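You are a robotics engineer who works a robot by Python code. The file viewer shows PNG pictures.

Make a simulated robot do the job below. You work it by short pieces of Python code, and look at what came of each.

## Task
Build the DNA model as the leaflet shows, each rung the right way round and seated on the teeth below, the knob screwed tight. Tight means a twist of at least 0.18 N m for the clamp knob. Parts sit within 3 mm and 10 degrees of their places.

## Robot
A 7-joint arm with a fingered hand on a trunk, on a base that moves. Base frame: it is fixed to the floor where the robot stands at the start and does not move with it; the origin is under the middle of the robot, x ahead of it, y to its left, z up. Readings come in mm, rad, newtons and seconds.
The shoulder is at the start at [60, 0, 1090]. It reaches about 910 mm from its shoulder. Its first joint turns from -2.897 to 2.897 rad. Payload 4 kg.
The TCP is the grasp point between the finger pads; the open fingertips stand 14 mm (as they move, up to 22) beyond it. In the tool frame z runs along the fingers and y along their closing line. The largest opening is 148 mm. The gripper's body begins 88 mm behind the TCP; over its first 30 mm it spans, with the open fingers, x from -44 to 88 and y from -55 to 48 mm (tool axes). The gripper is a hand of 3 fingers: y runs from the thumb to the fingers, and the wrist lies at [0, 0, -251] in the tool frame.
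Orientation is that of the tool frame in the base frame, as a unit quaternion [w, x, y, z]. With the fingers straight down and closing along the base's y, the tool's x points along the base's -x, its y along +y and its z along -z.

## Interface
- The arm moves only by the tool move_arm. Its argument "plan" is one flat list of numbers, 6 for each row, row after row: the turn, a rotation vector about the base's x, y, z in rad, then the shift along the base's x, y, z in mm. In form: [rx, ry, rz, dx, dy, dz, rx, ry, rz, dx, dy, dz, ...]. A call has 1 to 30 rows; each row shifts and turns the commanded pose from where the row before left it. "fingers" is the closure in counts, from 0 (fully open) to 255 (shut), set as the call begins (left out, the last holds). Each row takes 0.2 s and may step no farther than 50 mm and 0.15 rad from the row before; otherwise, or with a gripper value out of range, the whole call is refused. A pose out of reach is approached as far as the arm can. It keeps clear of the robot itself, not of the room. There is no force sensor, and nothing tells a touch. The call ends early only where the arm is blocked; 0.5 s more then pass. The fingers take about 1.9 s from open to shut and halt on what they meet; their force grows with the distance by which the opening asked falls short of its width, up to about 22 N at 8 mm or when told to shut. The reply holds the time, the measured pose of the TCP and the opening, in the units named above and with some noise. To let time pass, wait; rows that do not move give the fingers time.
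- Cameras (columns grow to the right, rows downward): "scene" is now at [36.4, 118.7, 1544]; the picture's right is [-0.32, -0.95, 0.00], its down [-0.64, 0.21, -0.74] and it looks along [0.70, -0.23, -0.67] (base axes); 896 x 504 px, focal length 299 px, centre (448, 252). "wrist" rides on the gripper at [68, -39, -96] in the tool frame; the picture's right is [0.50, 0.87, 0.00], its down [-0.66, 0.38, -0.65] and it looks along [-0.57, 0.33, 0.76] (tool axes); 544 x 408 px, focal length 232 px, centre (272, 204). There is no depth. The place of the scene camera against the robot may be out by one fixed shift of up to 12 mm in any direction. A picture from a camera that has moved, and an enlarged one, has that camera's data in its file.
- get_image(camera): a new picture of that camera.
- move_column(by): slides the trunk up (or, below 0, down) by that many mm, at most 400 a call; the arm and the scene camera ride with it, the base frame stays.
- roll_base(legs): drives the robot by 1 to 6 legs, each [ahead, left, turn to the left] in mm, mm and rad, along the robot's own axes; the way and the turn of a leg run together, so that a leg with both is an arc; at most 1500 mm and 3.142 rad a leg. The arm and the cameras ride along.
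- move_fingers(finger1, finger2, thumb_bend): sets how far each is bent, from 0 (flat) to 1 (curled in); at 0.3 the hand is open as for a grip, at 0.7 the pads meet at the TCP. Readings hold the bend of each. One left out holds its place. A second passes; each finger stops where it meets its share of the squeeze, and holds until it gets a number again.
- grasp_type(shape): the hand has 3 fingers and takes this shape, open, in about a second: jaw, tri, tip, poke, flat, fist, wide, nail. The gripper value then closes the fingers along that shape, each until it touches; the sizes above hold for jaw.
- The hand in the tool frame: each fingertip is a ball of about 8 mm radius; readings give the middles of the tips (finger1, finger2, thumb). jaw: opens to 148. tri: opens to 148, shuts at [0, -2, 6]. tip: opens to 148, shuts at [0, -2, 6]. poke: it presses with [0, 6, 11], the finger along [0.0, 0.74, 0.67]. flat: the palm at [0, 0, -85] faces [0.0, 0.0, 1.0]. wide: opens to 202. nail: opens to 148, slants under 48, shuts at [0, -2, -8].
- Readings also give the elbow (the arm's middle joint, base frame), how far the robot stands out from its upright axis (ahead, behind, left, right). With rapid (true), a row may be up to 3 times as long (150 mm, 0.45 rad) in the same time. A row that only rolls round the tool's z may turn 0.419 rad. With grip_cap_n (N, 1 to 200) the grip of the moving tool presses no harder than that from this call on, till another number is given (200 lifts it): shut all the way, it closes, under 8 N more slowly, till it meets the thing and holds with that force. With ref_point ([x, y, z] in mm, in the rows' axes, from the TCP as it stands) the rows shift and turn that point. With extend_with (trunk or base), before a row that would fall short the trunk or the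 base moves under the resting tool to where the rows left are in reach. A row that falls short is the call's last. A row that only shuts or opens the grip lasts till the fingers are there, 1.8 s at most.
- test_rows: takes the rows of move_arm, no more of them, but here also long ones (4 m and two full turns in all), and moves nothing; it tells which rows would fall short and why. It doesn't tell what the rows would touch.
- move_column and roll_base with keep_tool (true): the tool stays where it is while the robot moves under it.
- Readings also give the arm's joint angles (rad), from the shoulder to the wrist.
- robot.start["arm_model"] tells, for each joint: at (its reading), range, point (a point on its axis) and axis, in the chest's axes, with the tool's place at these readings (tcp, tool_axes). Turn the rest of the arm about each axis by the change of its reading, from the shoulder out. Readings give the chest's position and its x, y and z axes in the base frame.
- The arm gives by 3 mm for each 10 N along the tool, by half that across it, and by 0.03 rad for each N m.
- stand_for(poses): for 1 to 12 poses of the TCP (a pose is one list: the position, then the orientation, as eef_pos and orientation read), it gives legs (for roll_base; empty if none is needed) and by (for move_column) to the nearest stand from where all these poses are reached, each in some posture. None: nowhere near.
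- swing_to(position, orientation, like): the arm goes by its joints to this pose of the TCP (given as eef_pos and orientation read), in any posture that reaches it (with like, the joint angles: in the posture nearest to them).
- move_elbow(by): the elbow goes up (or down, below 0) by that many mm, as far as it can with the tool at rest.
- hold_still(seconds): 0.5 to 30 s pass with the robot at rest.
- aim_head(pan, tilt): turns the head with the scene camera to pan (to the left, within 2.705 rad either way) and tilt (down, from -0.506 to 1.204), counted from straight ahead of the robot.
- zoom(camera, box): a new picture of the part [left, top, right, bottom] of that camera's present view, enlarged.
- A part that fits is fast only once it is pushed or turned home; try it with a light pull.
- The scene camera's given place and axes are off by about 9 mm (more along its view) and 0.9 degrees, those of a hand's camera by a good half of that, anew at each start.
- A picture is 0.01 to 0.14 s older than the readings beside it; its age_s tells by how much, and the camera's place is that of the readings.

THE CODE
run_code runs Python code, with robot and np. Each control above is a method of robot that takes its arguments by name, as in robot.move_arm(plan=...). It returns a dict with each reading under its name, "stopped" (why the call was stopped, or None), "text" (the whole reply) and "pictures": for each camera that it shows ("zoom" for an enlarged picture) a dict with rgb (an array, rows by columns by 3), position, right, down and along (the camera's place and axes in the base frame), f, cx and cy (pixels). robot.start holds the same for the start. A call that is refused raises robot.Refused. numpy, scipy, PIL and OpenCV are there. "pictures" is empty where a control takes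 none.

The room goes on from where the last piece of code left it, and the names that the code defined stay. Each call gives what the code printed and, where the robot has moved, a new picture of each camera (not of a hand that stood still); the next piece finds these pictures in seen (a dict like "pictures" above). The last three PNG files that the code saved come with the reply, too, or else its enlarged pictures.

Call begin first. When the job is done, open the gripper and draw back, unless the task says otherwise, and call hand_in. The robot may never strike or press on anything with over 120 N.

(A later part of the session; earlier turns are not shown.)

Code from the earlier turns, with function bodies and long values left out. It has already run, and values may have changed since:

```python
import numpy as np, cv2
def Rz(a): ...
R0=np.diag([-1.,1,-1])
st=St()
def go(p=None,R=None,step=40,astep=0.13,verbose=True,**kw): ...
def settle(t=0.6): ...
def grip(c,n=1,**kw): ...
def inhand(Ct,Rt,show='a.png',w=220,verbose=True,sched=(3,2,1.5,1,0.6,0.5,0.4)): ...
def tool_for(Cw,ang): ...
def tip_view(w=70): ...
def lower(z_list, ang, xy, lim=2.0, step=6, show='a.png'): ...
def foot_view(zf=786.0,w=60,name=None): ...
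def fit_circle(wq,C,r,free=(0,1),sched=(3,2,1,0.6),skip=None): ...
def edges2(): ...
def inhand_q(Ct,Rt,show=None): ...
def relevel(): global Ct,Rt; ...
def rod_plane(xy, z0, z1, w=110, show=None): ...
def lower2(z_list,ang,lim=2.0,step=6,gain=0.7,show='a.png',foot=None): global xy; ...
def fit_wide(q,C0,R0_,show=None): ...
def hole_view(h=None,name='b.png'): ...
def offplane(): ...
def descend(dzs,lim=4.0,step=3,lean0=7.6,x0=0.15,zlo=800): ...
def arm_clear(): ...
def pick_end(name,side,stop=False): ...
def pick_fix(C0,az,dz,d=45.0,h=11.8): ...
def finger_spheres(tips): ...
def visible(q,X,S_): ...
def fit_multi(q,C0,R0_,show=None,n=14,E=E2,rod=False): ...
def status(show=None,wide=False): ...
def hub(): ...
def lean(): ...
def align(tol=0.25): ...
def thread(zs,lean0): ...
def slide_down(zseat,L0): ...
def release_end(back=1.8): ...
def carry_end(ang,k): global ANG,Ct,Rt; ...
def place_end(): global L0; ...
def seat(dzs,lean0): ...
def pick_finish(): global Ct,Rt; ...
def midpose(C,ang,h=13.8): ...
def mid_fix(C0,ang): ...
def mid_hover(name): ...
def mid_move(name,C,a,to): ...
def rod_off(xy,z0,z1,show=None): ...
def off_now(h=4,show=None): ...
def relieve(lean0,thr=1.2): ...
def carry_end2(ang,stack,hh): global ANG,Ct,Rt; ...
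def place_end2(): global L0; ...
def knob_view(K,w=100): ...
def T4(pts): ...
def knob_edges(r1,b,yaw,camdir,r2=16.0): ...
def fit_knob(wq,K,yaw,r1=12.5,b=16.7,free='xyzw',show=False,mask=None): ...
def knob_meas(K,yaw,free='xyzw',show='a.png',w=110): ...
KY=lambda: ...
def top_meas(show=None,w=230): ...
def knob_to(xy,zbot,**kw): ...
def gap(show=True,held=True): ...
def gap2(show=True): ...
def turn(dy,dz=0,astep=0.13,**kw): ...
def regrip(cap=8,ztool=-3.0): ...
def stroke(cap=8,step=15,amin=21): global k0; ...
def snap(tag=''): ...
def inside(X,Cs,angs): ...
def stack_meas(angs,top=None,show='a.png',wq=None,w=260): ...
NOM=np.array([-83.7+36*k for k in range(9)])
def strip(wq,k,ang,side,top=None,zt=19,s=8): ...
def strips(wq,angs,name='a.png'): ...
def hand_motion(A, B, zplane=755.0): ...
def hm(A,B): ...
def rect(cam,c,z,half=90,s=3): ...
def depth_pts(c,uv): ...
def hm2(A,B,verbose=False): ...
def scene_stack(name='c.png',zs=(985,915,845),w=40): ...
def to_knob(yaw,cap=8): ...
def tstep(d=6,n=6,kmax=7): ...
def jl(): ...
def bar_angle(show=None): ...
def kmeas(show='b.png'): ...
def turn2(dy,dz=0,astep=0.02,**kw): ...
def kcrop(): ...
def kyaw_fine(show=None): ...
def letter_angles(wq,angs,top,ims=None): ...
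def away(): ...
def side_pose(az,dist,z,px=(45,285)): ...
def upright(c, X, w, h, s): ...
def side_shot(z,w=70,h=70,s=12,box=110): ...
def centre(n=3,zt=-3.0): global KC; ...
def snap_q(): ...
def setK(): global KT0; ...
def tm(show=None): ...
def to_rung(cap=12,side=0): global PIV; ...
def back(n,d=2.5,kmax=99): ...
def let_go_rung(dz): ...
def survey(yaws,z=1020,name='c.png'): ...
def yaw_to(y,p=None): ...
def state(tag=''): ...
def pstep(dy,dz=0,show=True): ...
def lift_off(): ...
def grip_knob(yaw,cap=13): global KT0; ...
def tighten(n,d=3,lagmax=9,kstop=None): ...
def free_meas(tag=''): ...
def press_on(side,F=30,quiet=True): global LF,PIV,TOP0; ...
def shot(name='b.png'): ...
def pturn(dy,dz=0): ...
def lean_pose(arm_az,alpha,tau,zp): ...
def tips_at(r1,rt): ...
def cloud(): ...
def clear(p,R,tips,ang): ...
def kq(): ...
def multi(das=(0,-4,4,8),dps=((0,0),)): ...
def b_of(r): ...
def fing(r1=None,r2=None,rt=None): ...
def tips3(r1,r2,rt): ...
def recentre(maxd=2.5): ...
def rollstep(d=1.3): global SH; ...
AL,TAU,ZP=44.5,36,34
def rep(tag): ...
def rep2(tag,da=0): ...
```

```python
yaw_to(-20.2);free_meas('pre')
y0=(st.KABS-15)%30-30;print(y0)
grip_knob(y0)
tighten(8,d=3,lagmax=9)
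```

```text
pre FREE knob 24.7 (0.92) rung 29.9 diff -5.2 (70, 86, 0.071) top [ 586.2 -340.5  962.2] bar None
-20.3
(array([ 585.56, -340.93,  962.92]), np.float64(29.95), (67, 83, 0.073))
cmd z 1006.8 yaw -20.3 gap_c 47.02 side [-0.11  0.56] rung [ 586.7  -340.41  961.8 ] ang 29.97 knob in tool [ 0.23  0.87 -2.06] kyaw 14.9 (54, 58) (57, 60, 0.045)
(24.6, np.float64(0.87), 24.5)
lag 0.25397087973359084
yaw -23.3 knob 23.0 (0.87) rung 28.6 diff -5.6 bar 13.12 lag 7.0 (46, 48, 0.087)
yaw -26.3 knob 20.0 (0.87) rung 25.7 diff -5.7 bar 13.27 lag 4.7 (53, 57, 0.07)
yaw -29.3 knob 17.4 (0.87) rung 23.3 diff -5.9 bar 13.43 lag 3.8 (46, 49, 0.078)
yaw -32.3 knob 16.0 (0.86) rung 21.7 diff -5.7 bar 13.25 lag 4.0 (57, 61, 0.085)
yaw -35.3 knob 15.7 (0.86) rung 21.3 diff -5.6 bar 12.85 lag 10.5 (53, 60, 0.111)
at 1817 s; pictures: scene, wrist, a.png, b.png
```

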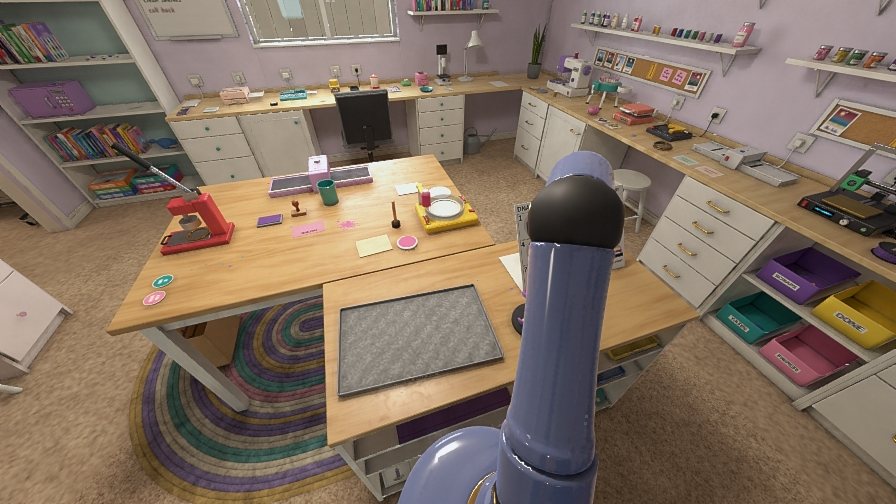

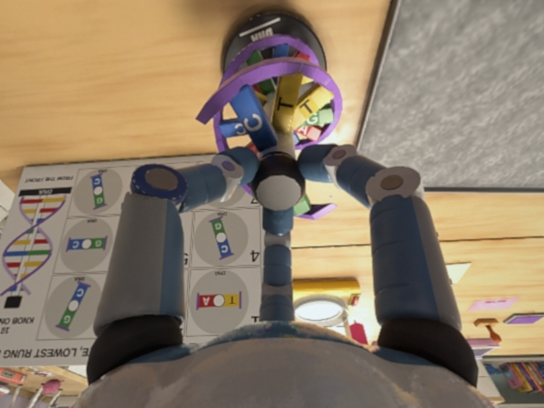

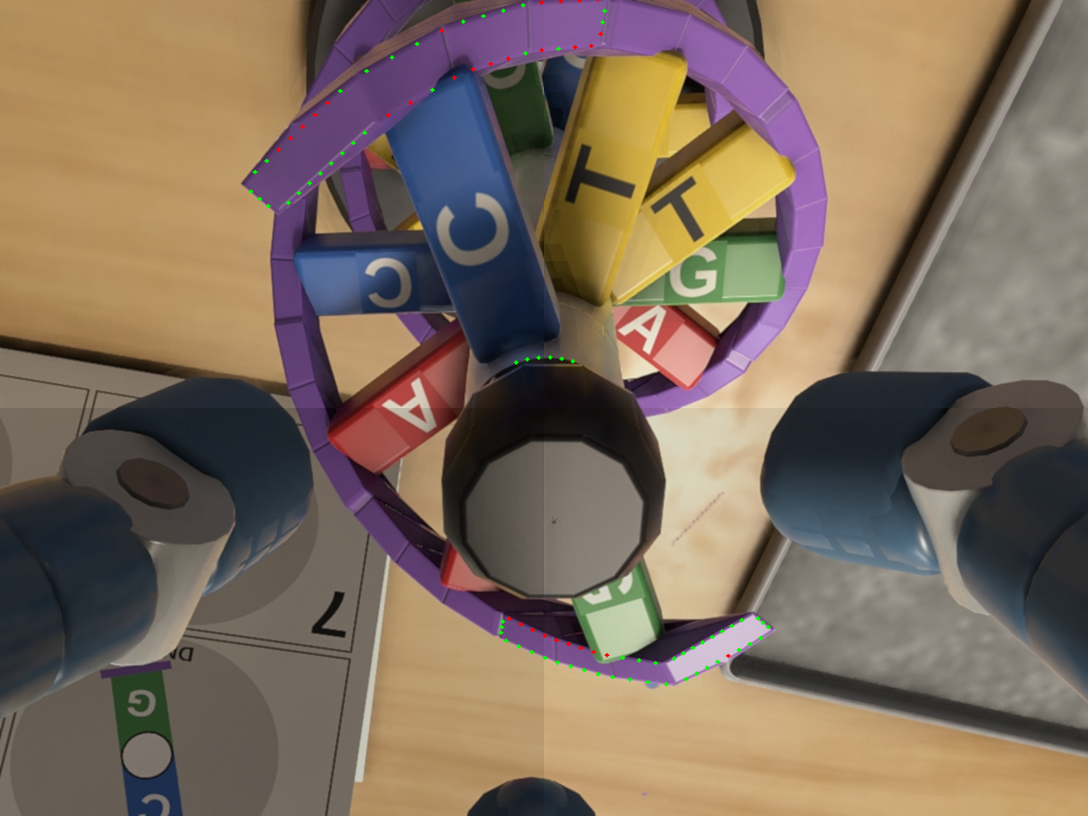

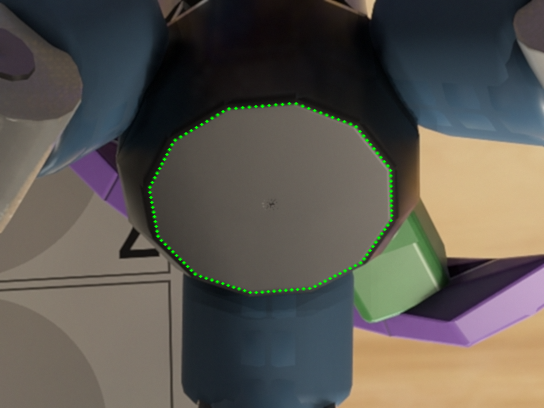

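```python
r=grip(175,n=4);go(st.p+[0,0,28],step=8,verbose=False);r=grip(150,n=2);st.tips=np.array(st.last['fingertips'],float)
free_meas('tight')
to_rung(cap=14,side=1)
```

```text
tight FREE knob 16.0 (0.89) rung 21.9 diff -5.9 (80, 89, 0.069) top [ 585.5 -341.5  962.5] bar 13.38
(array([ 585.98, -338.64,  962.26]), np.float64(21.41), (53, 63, 0.087)) (array([ 586.02, -338.72,  962.43]), np.float64(21.6), (51, 58, 0.084))
(array([ 585.68, -340.21,  963.5 ]), np.float64(21.89), (66, 76, 0.091))
(array([ 584.71, -339.8 ,  961.38]), np.float64(21.58), (63, 71, 0.071))
rung in tool [-0.75 -2.74 20.12]
(array([ 583.79, -339.82,  961.53]), np.float64(20.66), (61, 67, 0.077))
knob (17.5, np.float64(0.83), 17.4) bar None
 -158.1328120386811 j [ 0.159  0.695 -0.75   1.487  0.494  1.149  0.195] tips [[12.8, 9.5, 7.0], [-14.1, 9.1, 4.4], [-1.0, -20.2, 4.8]]
knob (17.1, np.float64(0.85), 16.8) (array([ 584.45, -339.15,  963.47]), np.float64(20.22), (64, 71, 0.06)) lag 0.15943017487192643
at 1836 s; pictures: scene, wrist, b.png, a.png
```

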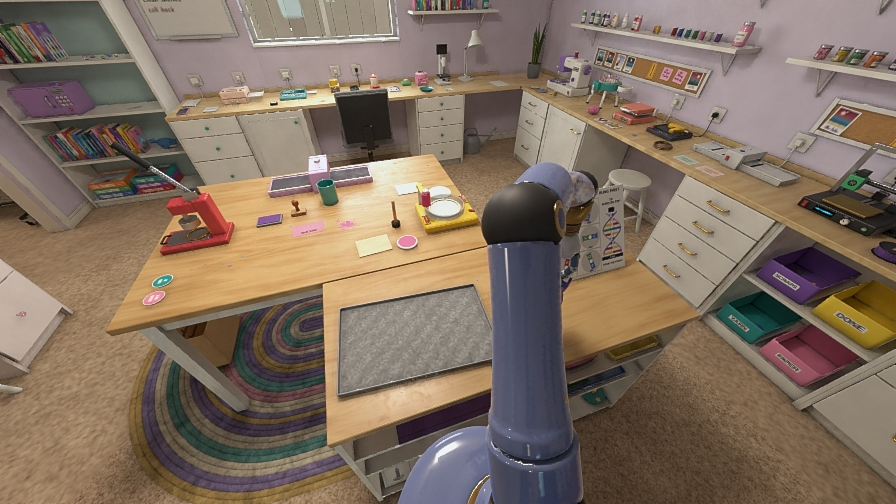

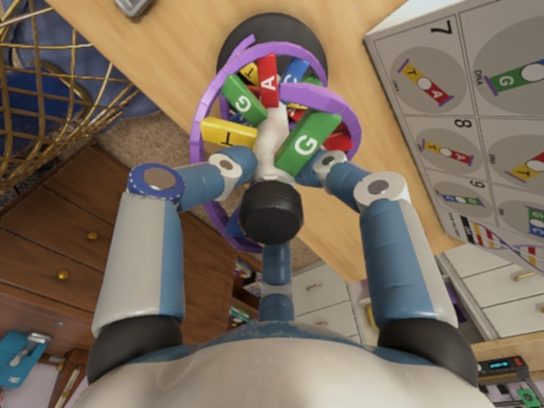

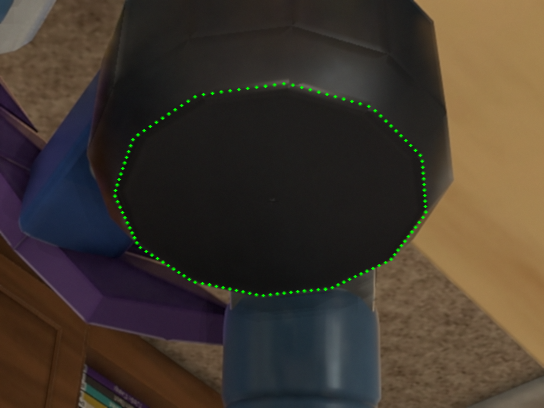

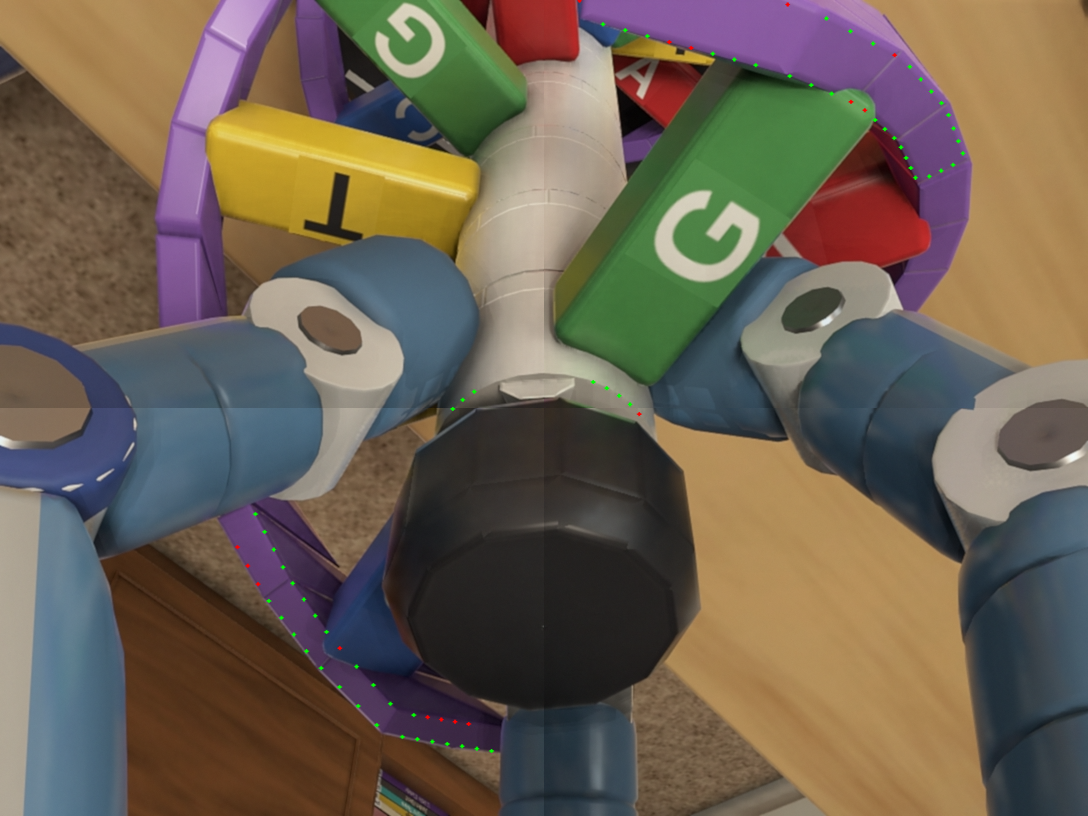

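```python
PIV=st.top[:2].copy()
r=turn2(17,astep=0.4,rapid=True);print(r['stopped'])
r=settle(0.5);st.tips=np.array(r['fingertips'],float);snap_q()
st.topang+=14
print(multi(das=(0,-3,3)),'lag',jl())
for g in (17,24,31):
    st.KNOBYAW=g;print(g,kyaw_fine('b.png'))
```

```text
None
(array([ 584.54, -341.15,  962.82]), np.float64(33.86), (39, 47, 0.131)) lag -5.232803107127696
17 (21.5, np.float64(0.85), 20.8)
24 (21.8, np.float64(0.85), 21.5)
31 (22.7, np.float64(0.84), 22.1)
at 1840 s; pictures: scene, wrist, a.png, b.png
```

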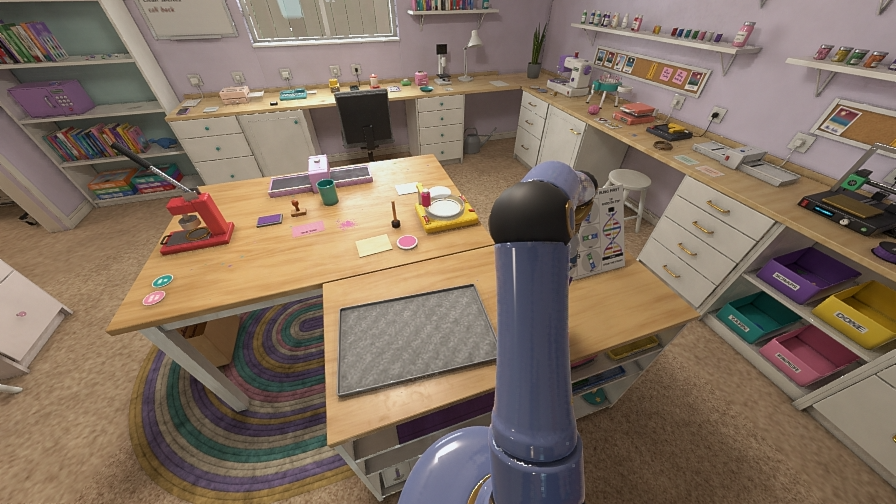

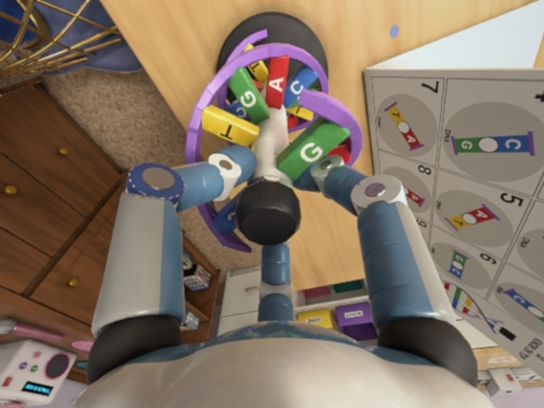

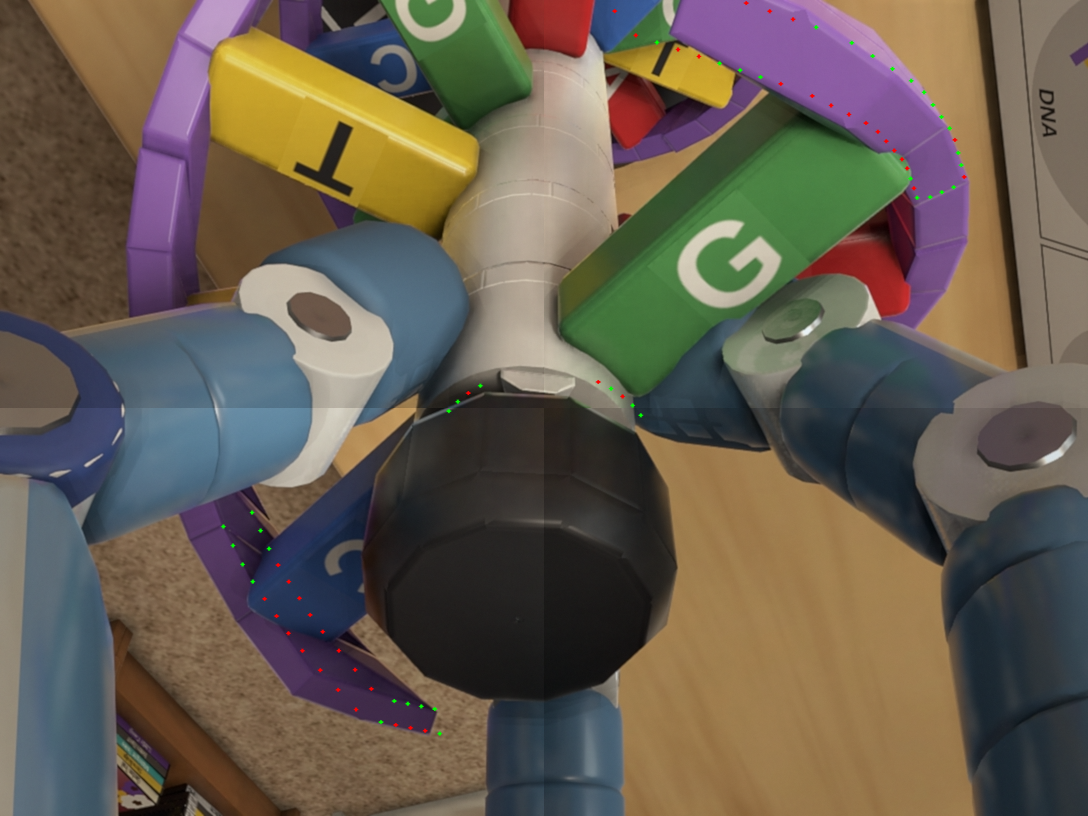

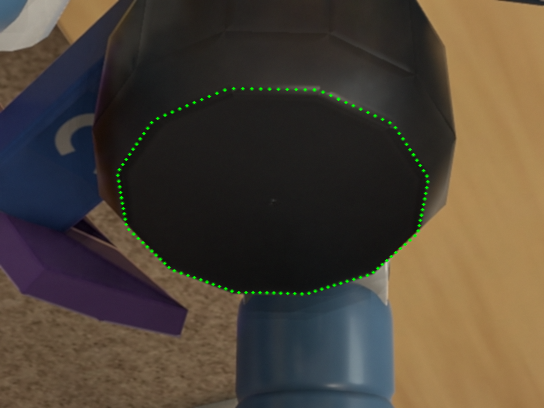

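```python
st.top=np.array([584.5,-339.5,962.8]);st.topang=27
print(multi(das=(0,-3,3),dps=((0,0),(0,-1.5),(-1.5,0))),st.tips.round(1).tolist())
r=grip(178,n=4);st.tips=np.array(r['fingertips'],float);print(st.tips.round(1).tolist())
print(multi(das=(0,-3,3)));st.KNOBYAW=22;print(kyaw_fine('b.png'))
print(clear(st.p,st.R,st.tips,st.topang))
```

```text
(array([ 583.16, -339.31,  963.46]), np.float64(26.42), (67, 70, 0.101)) [[9.7, 10.4, 5.4], [-14.5, 8.1, 3.5], [-0.3, -22.1, 4.3]]
[[30.4, 17.6, 7.4], [-26.1, 15.3, 5.8], [0.1, -29.6, 4.9]]
(array([ 584.86, -336.16,  967.83]), np.float64(25.37), (44, 52, 0.097))
(22.9, np.float64(0.76), 23.8)
f1 arm9 0.6 bb9 4.5 arm8 1.9 | f2  | th hub 4.3  thumb r 24.8 z 7.5
at 1843 s; pictures: scene, wrist, a.png, b.png
```

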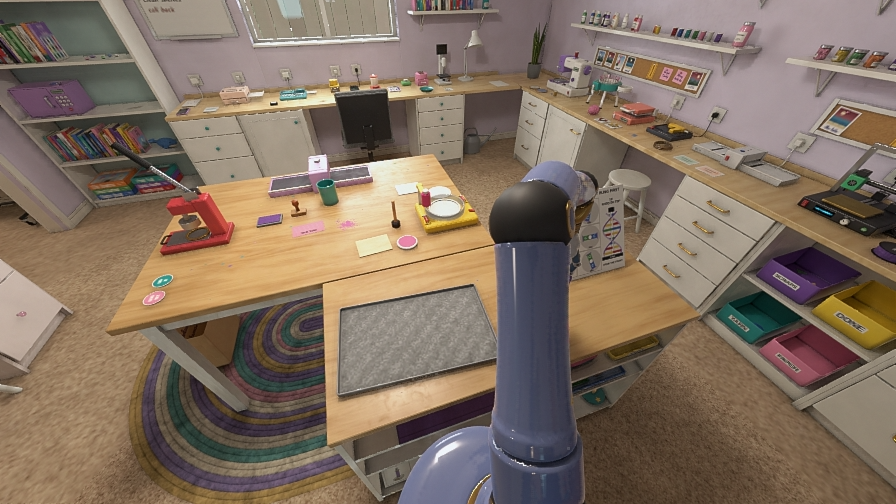

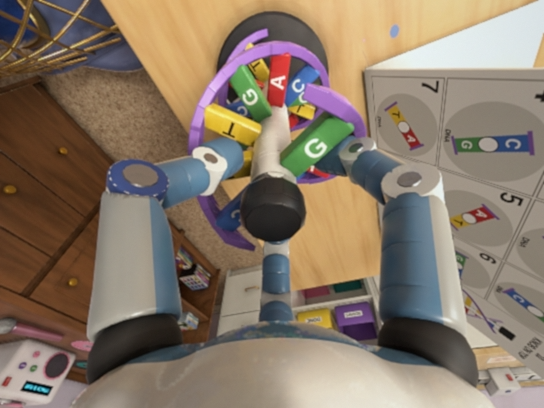

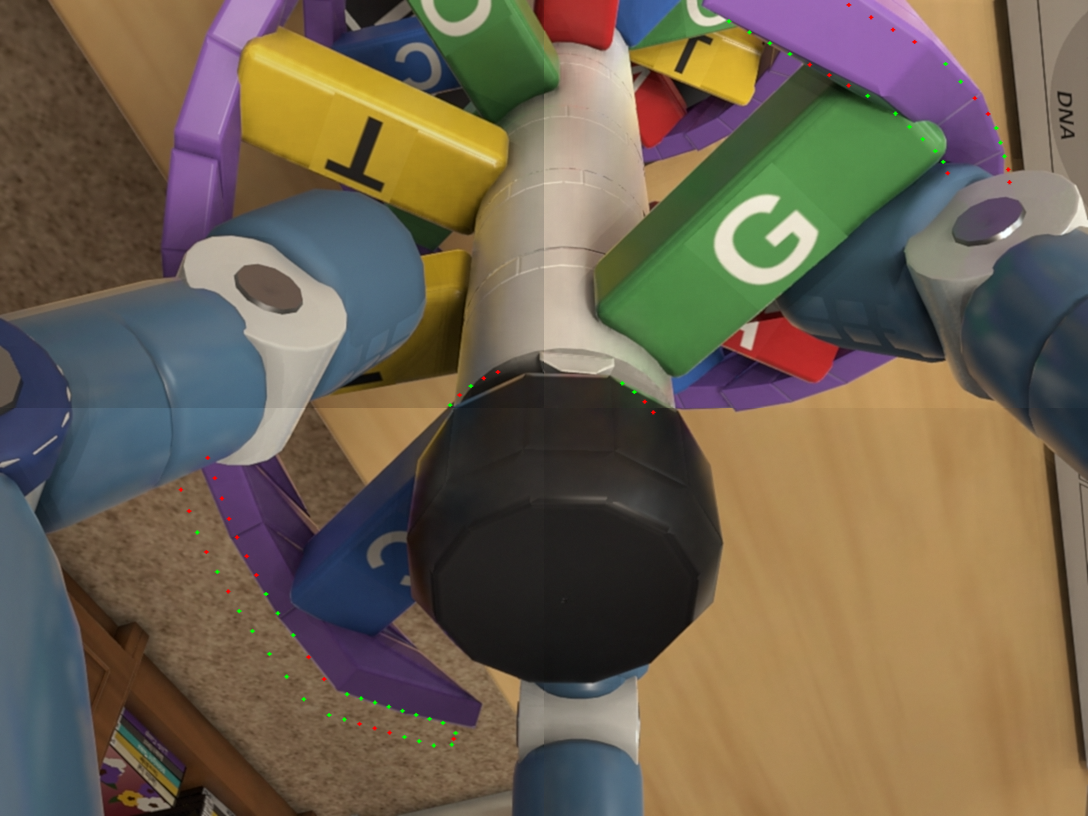

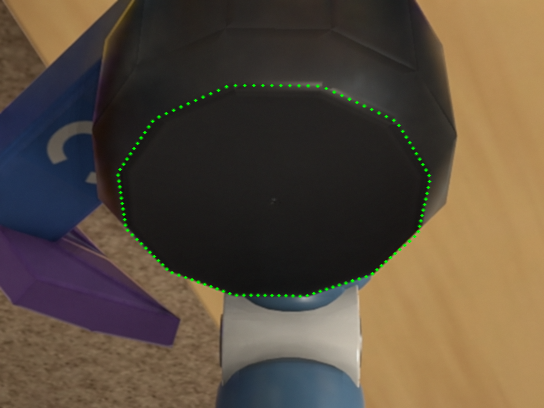

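```python
st.top=np.array([584.5,-339.3,962.8]);st.topang=26.5;PIV=st.top[:2].copy()
def leave_rung(sq):
    turn2(-sq,astep=0.05)
    go(st.p+[0,0,20],step=6,verbose=False);go(np.r_[st.top[:2],st.top[2]+76],step=12,verbose=False)
    r=grip(150,n=2);st.tips=np.array(r['fingertips'],float)
    yaw_to(-25.)
    st.top=st.top+[1,-1.5,0]
    print(multi(das=(0,-3,3)))
leave_rung(11)
st.KABS=21;st.KNOBYAW=21;free_meas('after back')
```

```text
(array([ 586.15, -338.78,  963.21]), np.float64(26.27), (78, 89, 0.077))
after back FREE knob 22.2 (0.91) rung 26.3 diff -4.1 (77, 88, 0.075) top [ 586.1 -338.8  963.2] bar None
at 1852 s; pictures: scene, wrist, a.png
```

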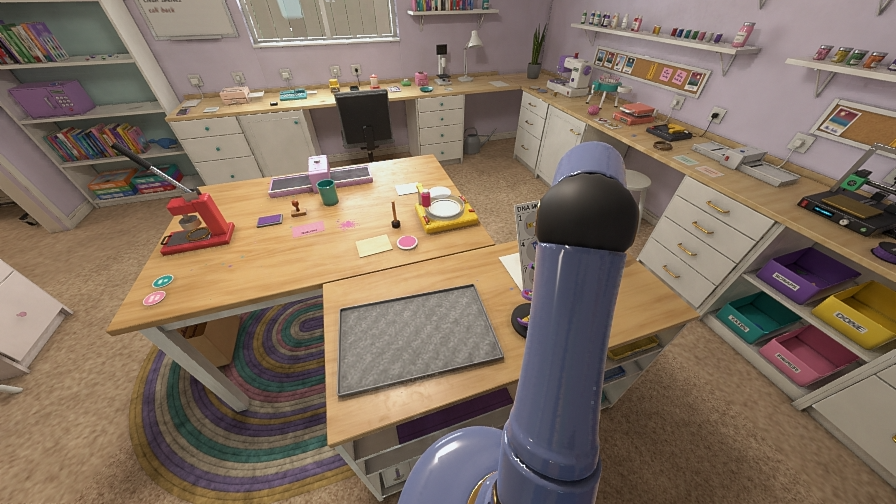

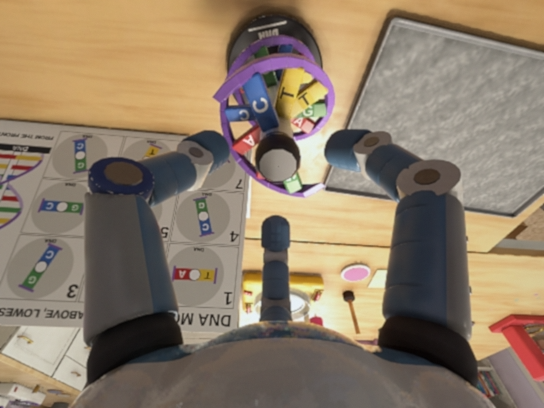

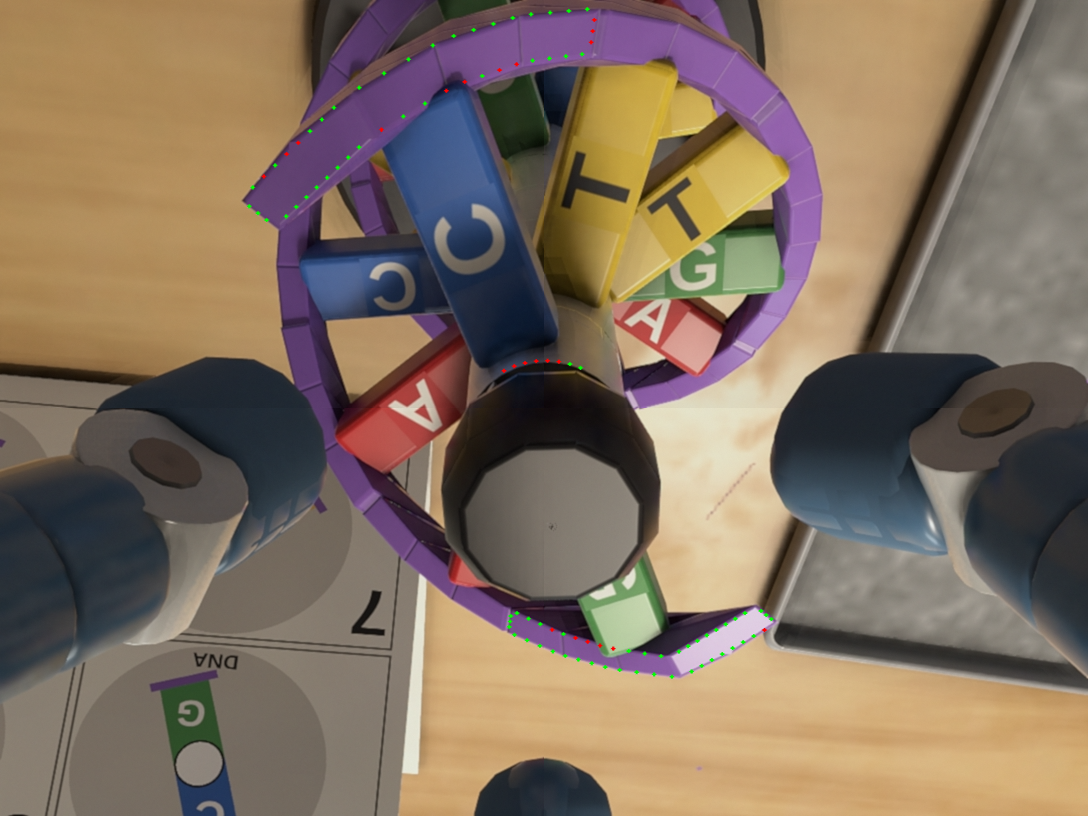

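```python
def retighten(lagmax=10):
    y0=(st.KABS-15+45)%30-45
    grip_knob(y0)
    tighten(12,d=3,lagmax=lagmax)
    r=grip(175,n=4);go(st.p+[0,0,28],step=8,verbose=False);r=grip(150,n=2);st.tips=np.array(st.last['fingertips'],float)
    yaw_to(-35.);free_meas('tight')
retighten()
for e,yc,tau,zp,al,r0 in ((9,5,36,33.5,42.7,36),(9,5,36,34,43,37),(8,6,36,34,41,36),(8,6,34,33.5,41,36)):
    PC=np.array([e,yc,6.]);p,R,y=lean_pose(st.topang+180,al,tau,zp)
    print(e,yc,tau,zp,al,round(y,1),clear(p,R,tips3(r0,r0,r0),st.topang))
    print('      end',clear(p,R,tips3(32.3,15,23),st.topang+12))
```

```text
(array([ 586.42, -338.59,  962.53]), np.float64(26.25), (77, 92, 0.106))
cmd z 1007.1 yaw -22.8 gap_c 47.27 side [-0.11  0.63] rung [ 587.45 -337.11  962.79] ang 26.27 knob in tool [ 0.94  1.56 -2.96] kyaw 14.9 (53, 59) (54, 59, 0.054)
(22.2, np.float64(0.88), 22.1)
lag -0.5021285103064964
yaw -25.8 knob 21.5 (0.89) rung 25.9 diff -4.4 bar 14.62 lag 2.0 (46, 48, 0.106)
yaw -28.8 knob 18.2 (0.89) rung 22.7 diff -4.5 bar 14.58 lag 3.8 (62, 64, 0.061)
yaw -31.8 knob 17.2 (0.87) rung 21.7 diff -4.5 bar 14.58 lag 3.6 (59, 65, 0.061)
yaw -34.8 knob 16.8 (0.87) rung 21.1 diff -4.3 bar 14.17 lag 10.7 (60, 63, 0.048)
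tight FREE knob 17.2 (0.90) rung 21.8 diff -4.6 (78, 86, 0.066) top [ 586.3 -337.6  962.6] bar 14.52
9 5 36 33.5 42.7 -110.9 f1 knob 1.4 | f2  | th arm9 2.2 bb9 2.9 bb8 4.3  thumb r 34.4 z 9.4
      end f1 knob -2.2 | f2 hub 5.3 knob -1.1 | th arm9 -0.4 hub 3.9  thumb r 24.4 z 17.0
9 5 36 34 43 -111.2 f1 knob 2.3 | f2  | th arm9 2.9 bb9 2.7 bb8 3.9  thumb r 35.2 z 9.3
      end f1 knob -2.2 | f2 hub 5.6 knob -1.1 | th arm9 -0.3 hub 3.9  thumb r 24.4 z 17.5
8 6 36 34 41 -109.2 f1 knob 1.9 | f2  | th arm9 2.6 bb9 2.5 bb8 3.9  thumb r 34.9 z 9.3
      end f1 knob -1.6 | f2 hub 4.5 knob -2.2 | th arm9 0.2 hub 4.3  thumb r 24.8 z 17.0
8 6 34 33.5 41 -109.2 f1 knob 2.0 | f2  | th arm9 3.1 bb9 2.9 bb8 4.4  thumb r 35.7 z 10.0
      end f1 knob -1.5 | f2 hub 4.1 knob -2.2 | th arm9 0.7 hub 4.9  thumb r 25.3 z 17.3
at 1881 s; pictures: scene, wrist, b.png, a.png
```

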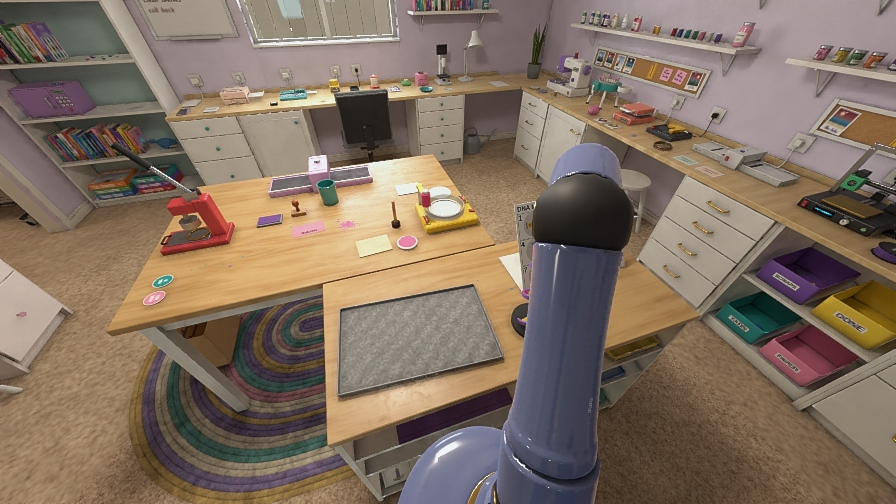

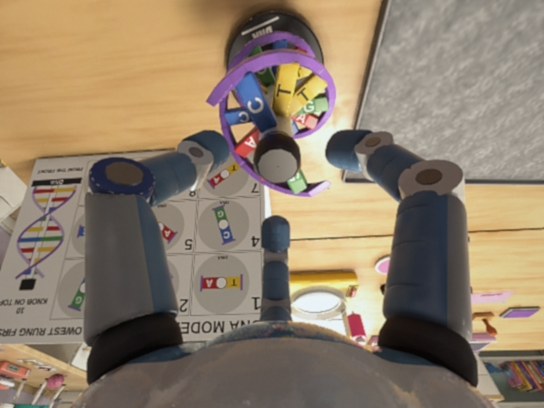

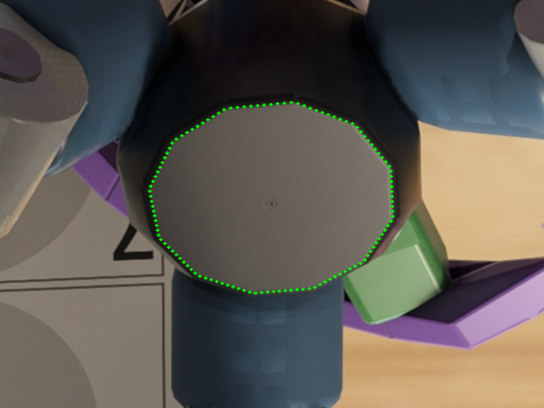

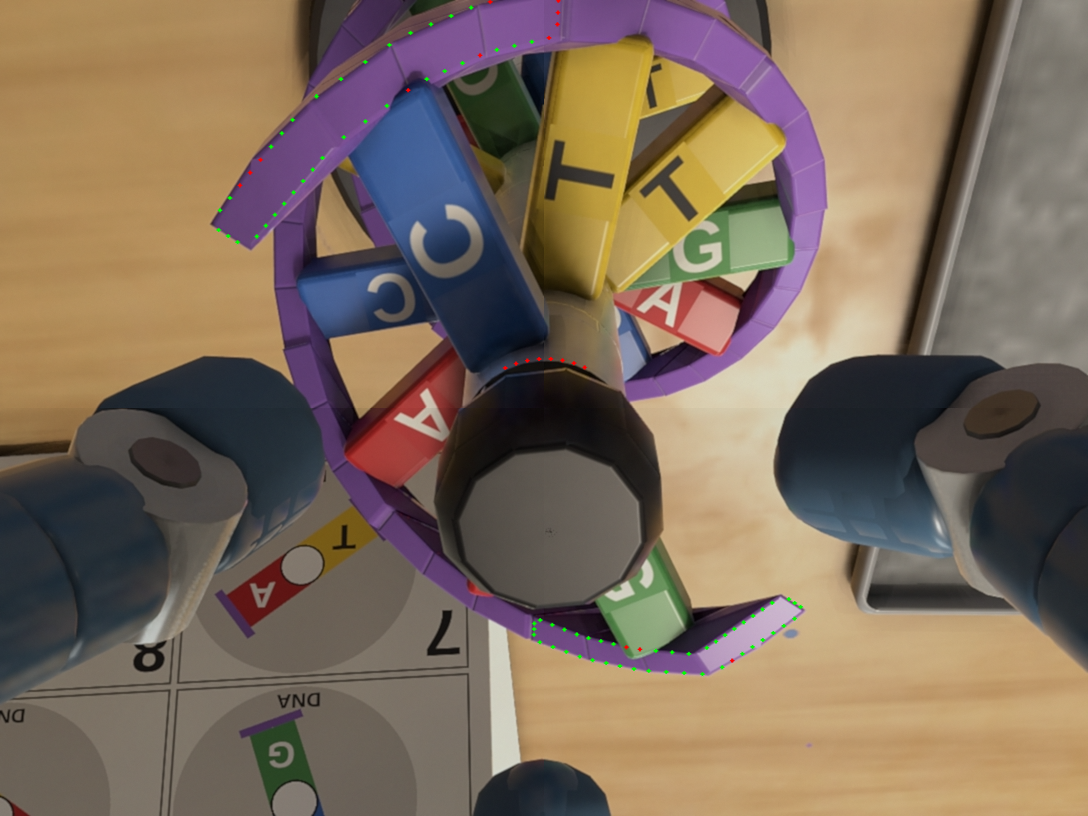

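```python
PC=np.array([8.5,5.5,6.]);AL,TAU,ZP=42.5,36,34
def to_lean(c=158):
    go(np.r_[st.p[:2],1075],step=15,verbose=False)
    r=grip(c,n=3,grip_cap_n=22)
    st.top=st.top+[2.5,-0.8,1.8]
    p,R,y=lean_pose(st.topang+180,AL,TAU,ZP)
    yaw_to(y);go(p+[0,0,70],R,verbose=False);go(p+[0,0,45],R,step=10,verbose=False)
    st.tips=np.array(settle(0.5)['fingertips'],float)
    print(multi(das=(0,),dps=((0,0),(2,0),(-2,0),(0,2),(0,-2))))
    a0=st.topang
    for dz in (36,24,14,7,2,0):
        p,R,y=lean_pose(a0+180,AL,TAU,ZP);st.yaw=y
        go(p+[0,0,dz],R,step=5,verbose=False);st.tips=np.array(st.last['fingertips'],float);rep(dz);print('    ',clear(st.p,st.R,st.tips,st.topang))
st.KNOBYAW=17
to_lean()
```

```text
(array([ 587.72, -337.74,  964.4 ]), np.float64(22.37), (59, 67, 0.077))
36 tips [[30.8, 18.4, 6.2], [-30.7, 18.7, 5.9], [-0.2, -35.8, 6.0]] | top [ 587.7 -336.9  964.7] rung 22.1 (57, 61) knob 18.5 16.8 bar None axis in tool [  9.3 -15.7  34.7]
     f1  | f2  | th   thumb r 34.5 z 45.4
24 tips [[30.8, 18.4, 6.2], [-30.7, 18.7, 5.9], [-0.2, -35.8, 6.0]] | top [ 588.2 -337.4  963.3] rung 21.1 (62, 66) knob 18.6 16.1 bar None axis in tool [ 8.2 -8.9 26.9]
     f1  | f2  | th   thumb r 35.1 z 35.1
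14 tips [[30.8, 18.4, 6.2], [-30.7, 18.7, 5.9], [-0.2, -35.8, 6.0]] | top [ 588.1 -338.2  964.3] rung 21.6 (55, 68) knob 18.3 17.0 bar 14.92 axis in tool [ 7.8 -2.1 16.6]
     f1  | f2  | th arm9 4.3  thumb r 34.5 z 22.8
7 tips [[30.8, 18.4, 6.2], [-30.7, 18.7, 5.9], [-0.2, -35.8, 6.0]] | top [ 588.  -338.4  963.2] rung 21.8 (60, 68) knob 18.5 16.6 bar 14.92 axis in tool [ 8.3  0.7 12.5]
     f1 knob 3.2 | f2  | th arm9 2.3  thumb r 34.5 z 17.8
2 tips [[30.8, 18.4, 6.2], [-30.7, 18.7, 5.9], [-0.2, -35.8, 6.0]] | top [ 588.2 -338.2  963.6] rung 22.3 (56, 60) knob 18.3 16.1 bar 14.94 axis in tool [8.7 4.7 7.4]
     f1 knob 1.2 | f2  | th arm9 2.3 bb9 4.0 bb8 5.7  thumb r 34.7 z 11.3
0 tips [[30.8, 18.4, 6.2], [-30.7, 18.7, 5.9], [-0.2, -35.8, 6.0]] | top [ 588.5 -338.5  963.3] rung 22.2 (50, 55) knob 20.2 16.5 bar 14.93 axis in tool [8.3 5.6 6.5]
     f1 knob 1.5 | f2  | th arm9 2.7 bb9 3.3 bb8 4.7  thumb r 34.8 z 10.1
at 1896 s; pictures: scene, wrist, a.png, b.png
```

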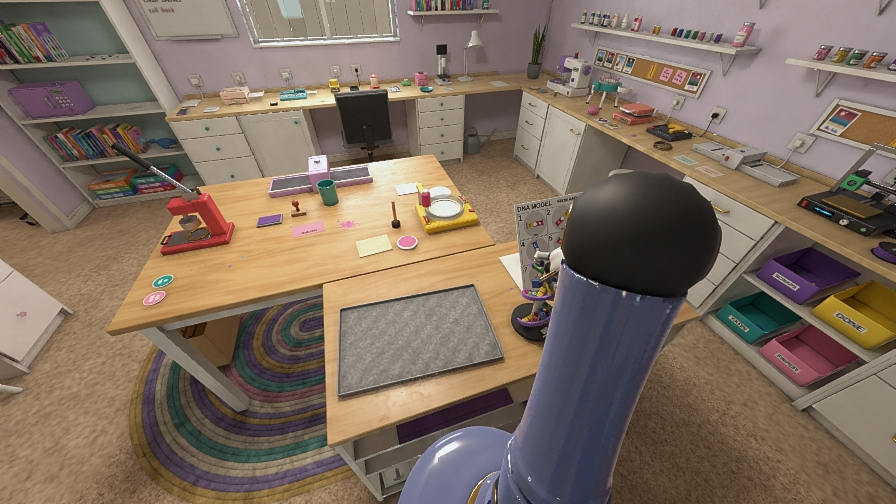

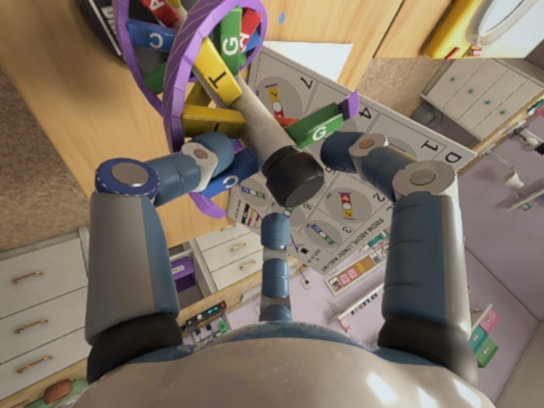

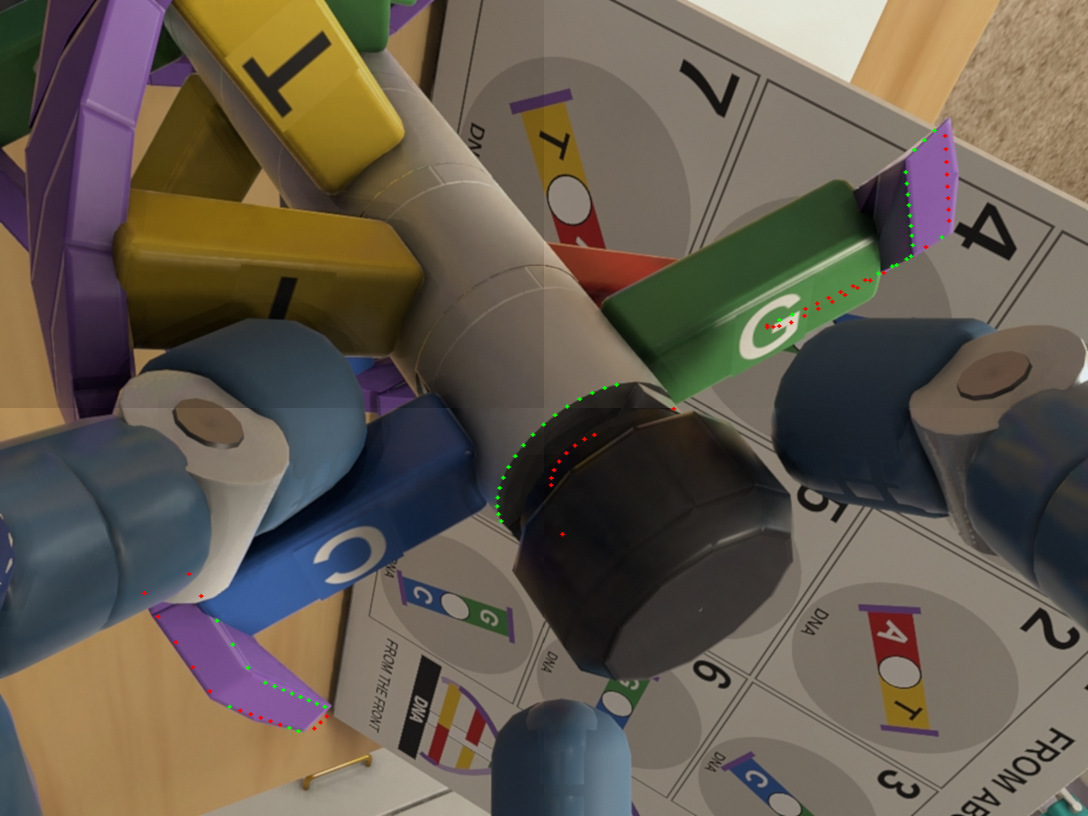

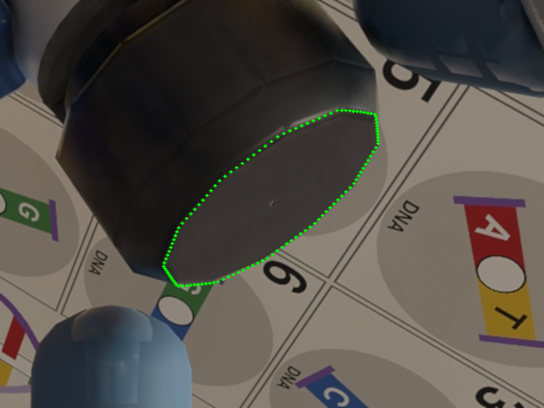

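```python
T1=st.top.copy()
r=fing(r2=16,rt=31);rep('f2 in')
r=grip(255,n=5,grip_cap_n=22);st.tips=np.array(r['fingertips'],float);print(st.tips.round(1).tolist(),r['eef_pos']-st.p)
r=settle(0.6);st.tips=np.array(r['fingertips'],float);print(st.tips.round(1).tolist(),r['eef_pos']-st.p)
st.topang+=6
print(multi(das=(0,-4,4),dps=((0,0),(-2,-1),(0,-3),(2,-1),(-3,-3))));rep('shut')
```

```text
f2 in tips [[30.8, 18.4, 6.2], [-14.7, 9.0, 6.2], [-0.3, -36.1, 6.9]] | top [ 587.9 -338.3  964.5] rung 22.3 (57, 67) knob 18.4 17.5 bar 15.05 axis in tool [8.2 5.8 5.1]
[[26.2, 14.9, 5.4], [-11.8, 7.1, 5.1], [0.3, -26.6, 4.8]] [ 7.967 -1.673 -2.041]
[[26.2, 14.9, 5.4], [-10.8, 7.0, 4.5], [0.6, -26.2, 4.9]] [ 7.867 -1.773 -2.141]
(array([ 588.17, -338.61,  964.66]), np.float64(28.59), (58, 62, 0.065))
shut tips [[26.1, 16.7, 4.7], [-12.4, 7.0, 5.0], [0.8, -26.7, 3.6]] | top [ 588.2 -338.6  964.6] rung 28.6 (56, 61) knob 23.2 21.2 bar 15.14 axis in tool [8.1 6.2 5.2]
at 1921 s; pictures: scene, wrist, a.png, b.png
```

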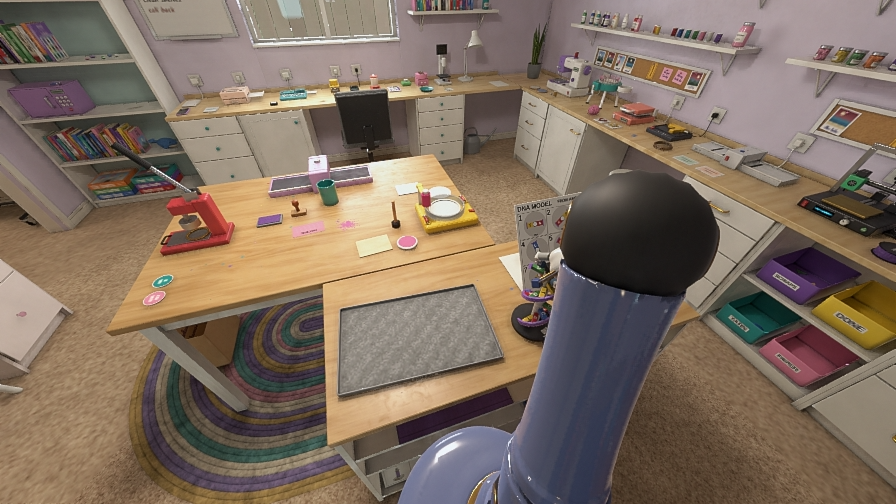

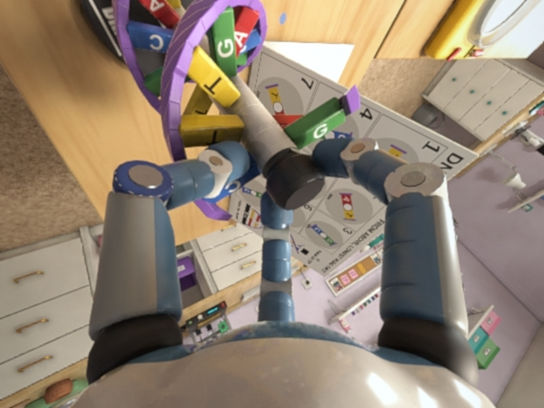

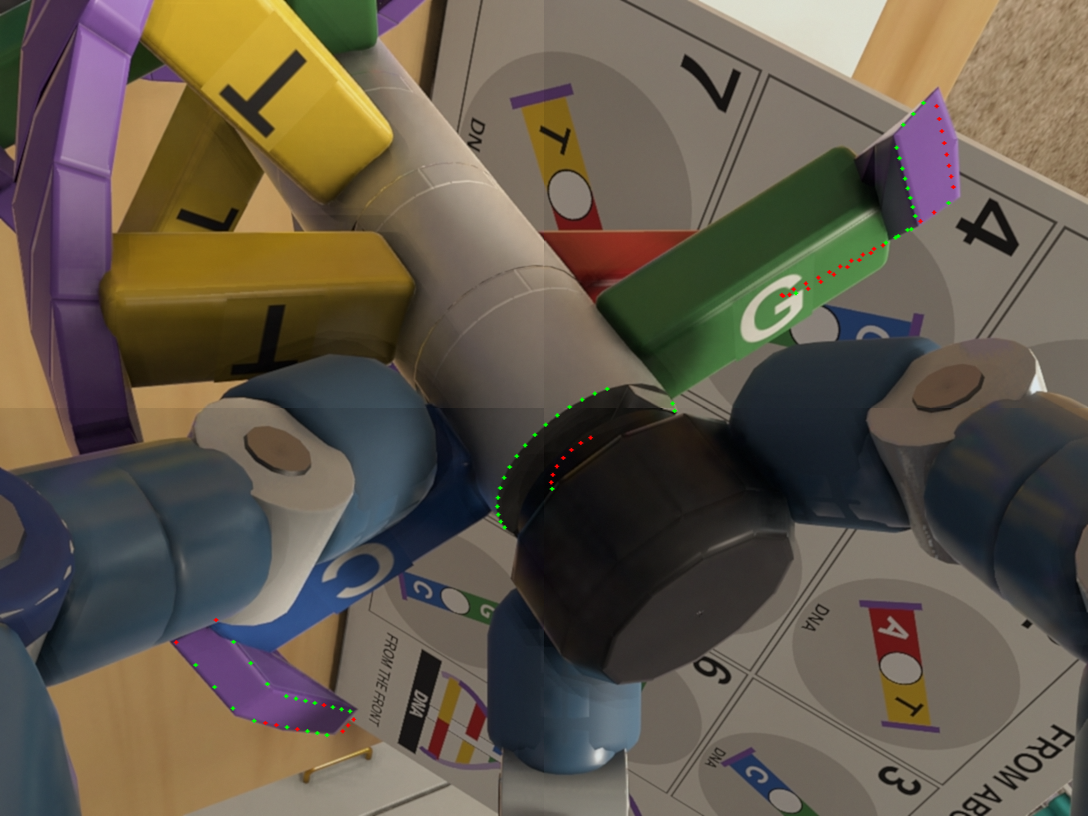

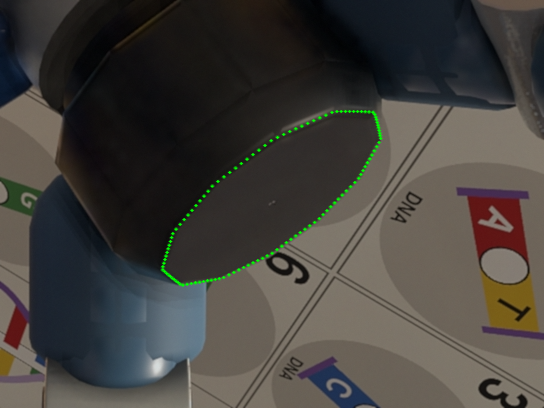

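```python
AX=st.top[:2].copy()
def lturn(d):
    p=st.p.copy();p[:2]=AX+Rz(d)[:2,:2]@(p[:2]-AX);st.yaw+=d
    r=go(p,Rz(d)@st.R,astep=0.02,verbose=False);r=settle(0.5);st.tips=np.array(r['fingertips'],float);st.topang+=0.6*d;st.KNOBYAW+=0.7*d
for i in range(3):
    lturn(-3);rep('yaw %.1f'%st.yaw)
```

```text
yaw -113.1 tips [[26.2, 15.1, 5.7], [-12.4, 6.7, 5.7], [-0.2, -24.9, 3.6]] | top [ 587.8 -338.9  964.9] rung 27.9 (57, 67) knob 25.0 21.2 bar 14.93 axis in tool [7.7 6.1 4.9]
yaw -116.1 tips [[26.2, 15.1, 5.7], [-11.4, 8.9, 5.1], [-0.2, -23.6, 3.4]] | top [ 587.7 -338.9  964.7] rung 28.1 (60, 63) knob 23.1 20.1 bar 14.86 axis in tool [7.6 6.  5. ]
yaw -119.1 tips [[25.7, 14.8, 4.8], [-11.4, 8.9, 5.1], [-0.2, -23.6, 3.4]] | top [ 587.4 -338.9  964.4] rung 26.2 (54, 60) knob 20.4 17.6 bar 14.05 axis in tool [7.4 5.6 5.1]
at 1938 s; pictures: scene, wrist, a.png, b.png
```

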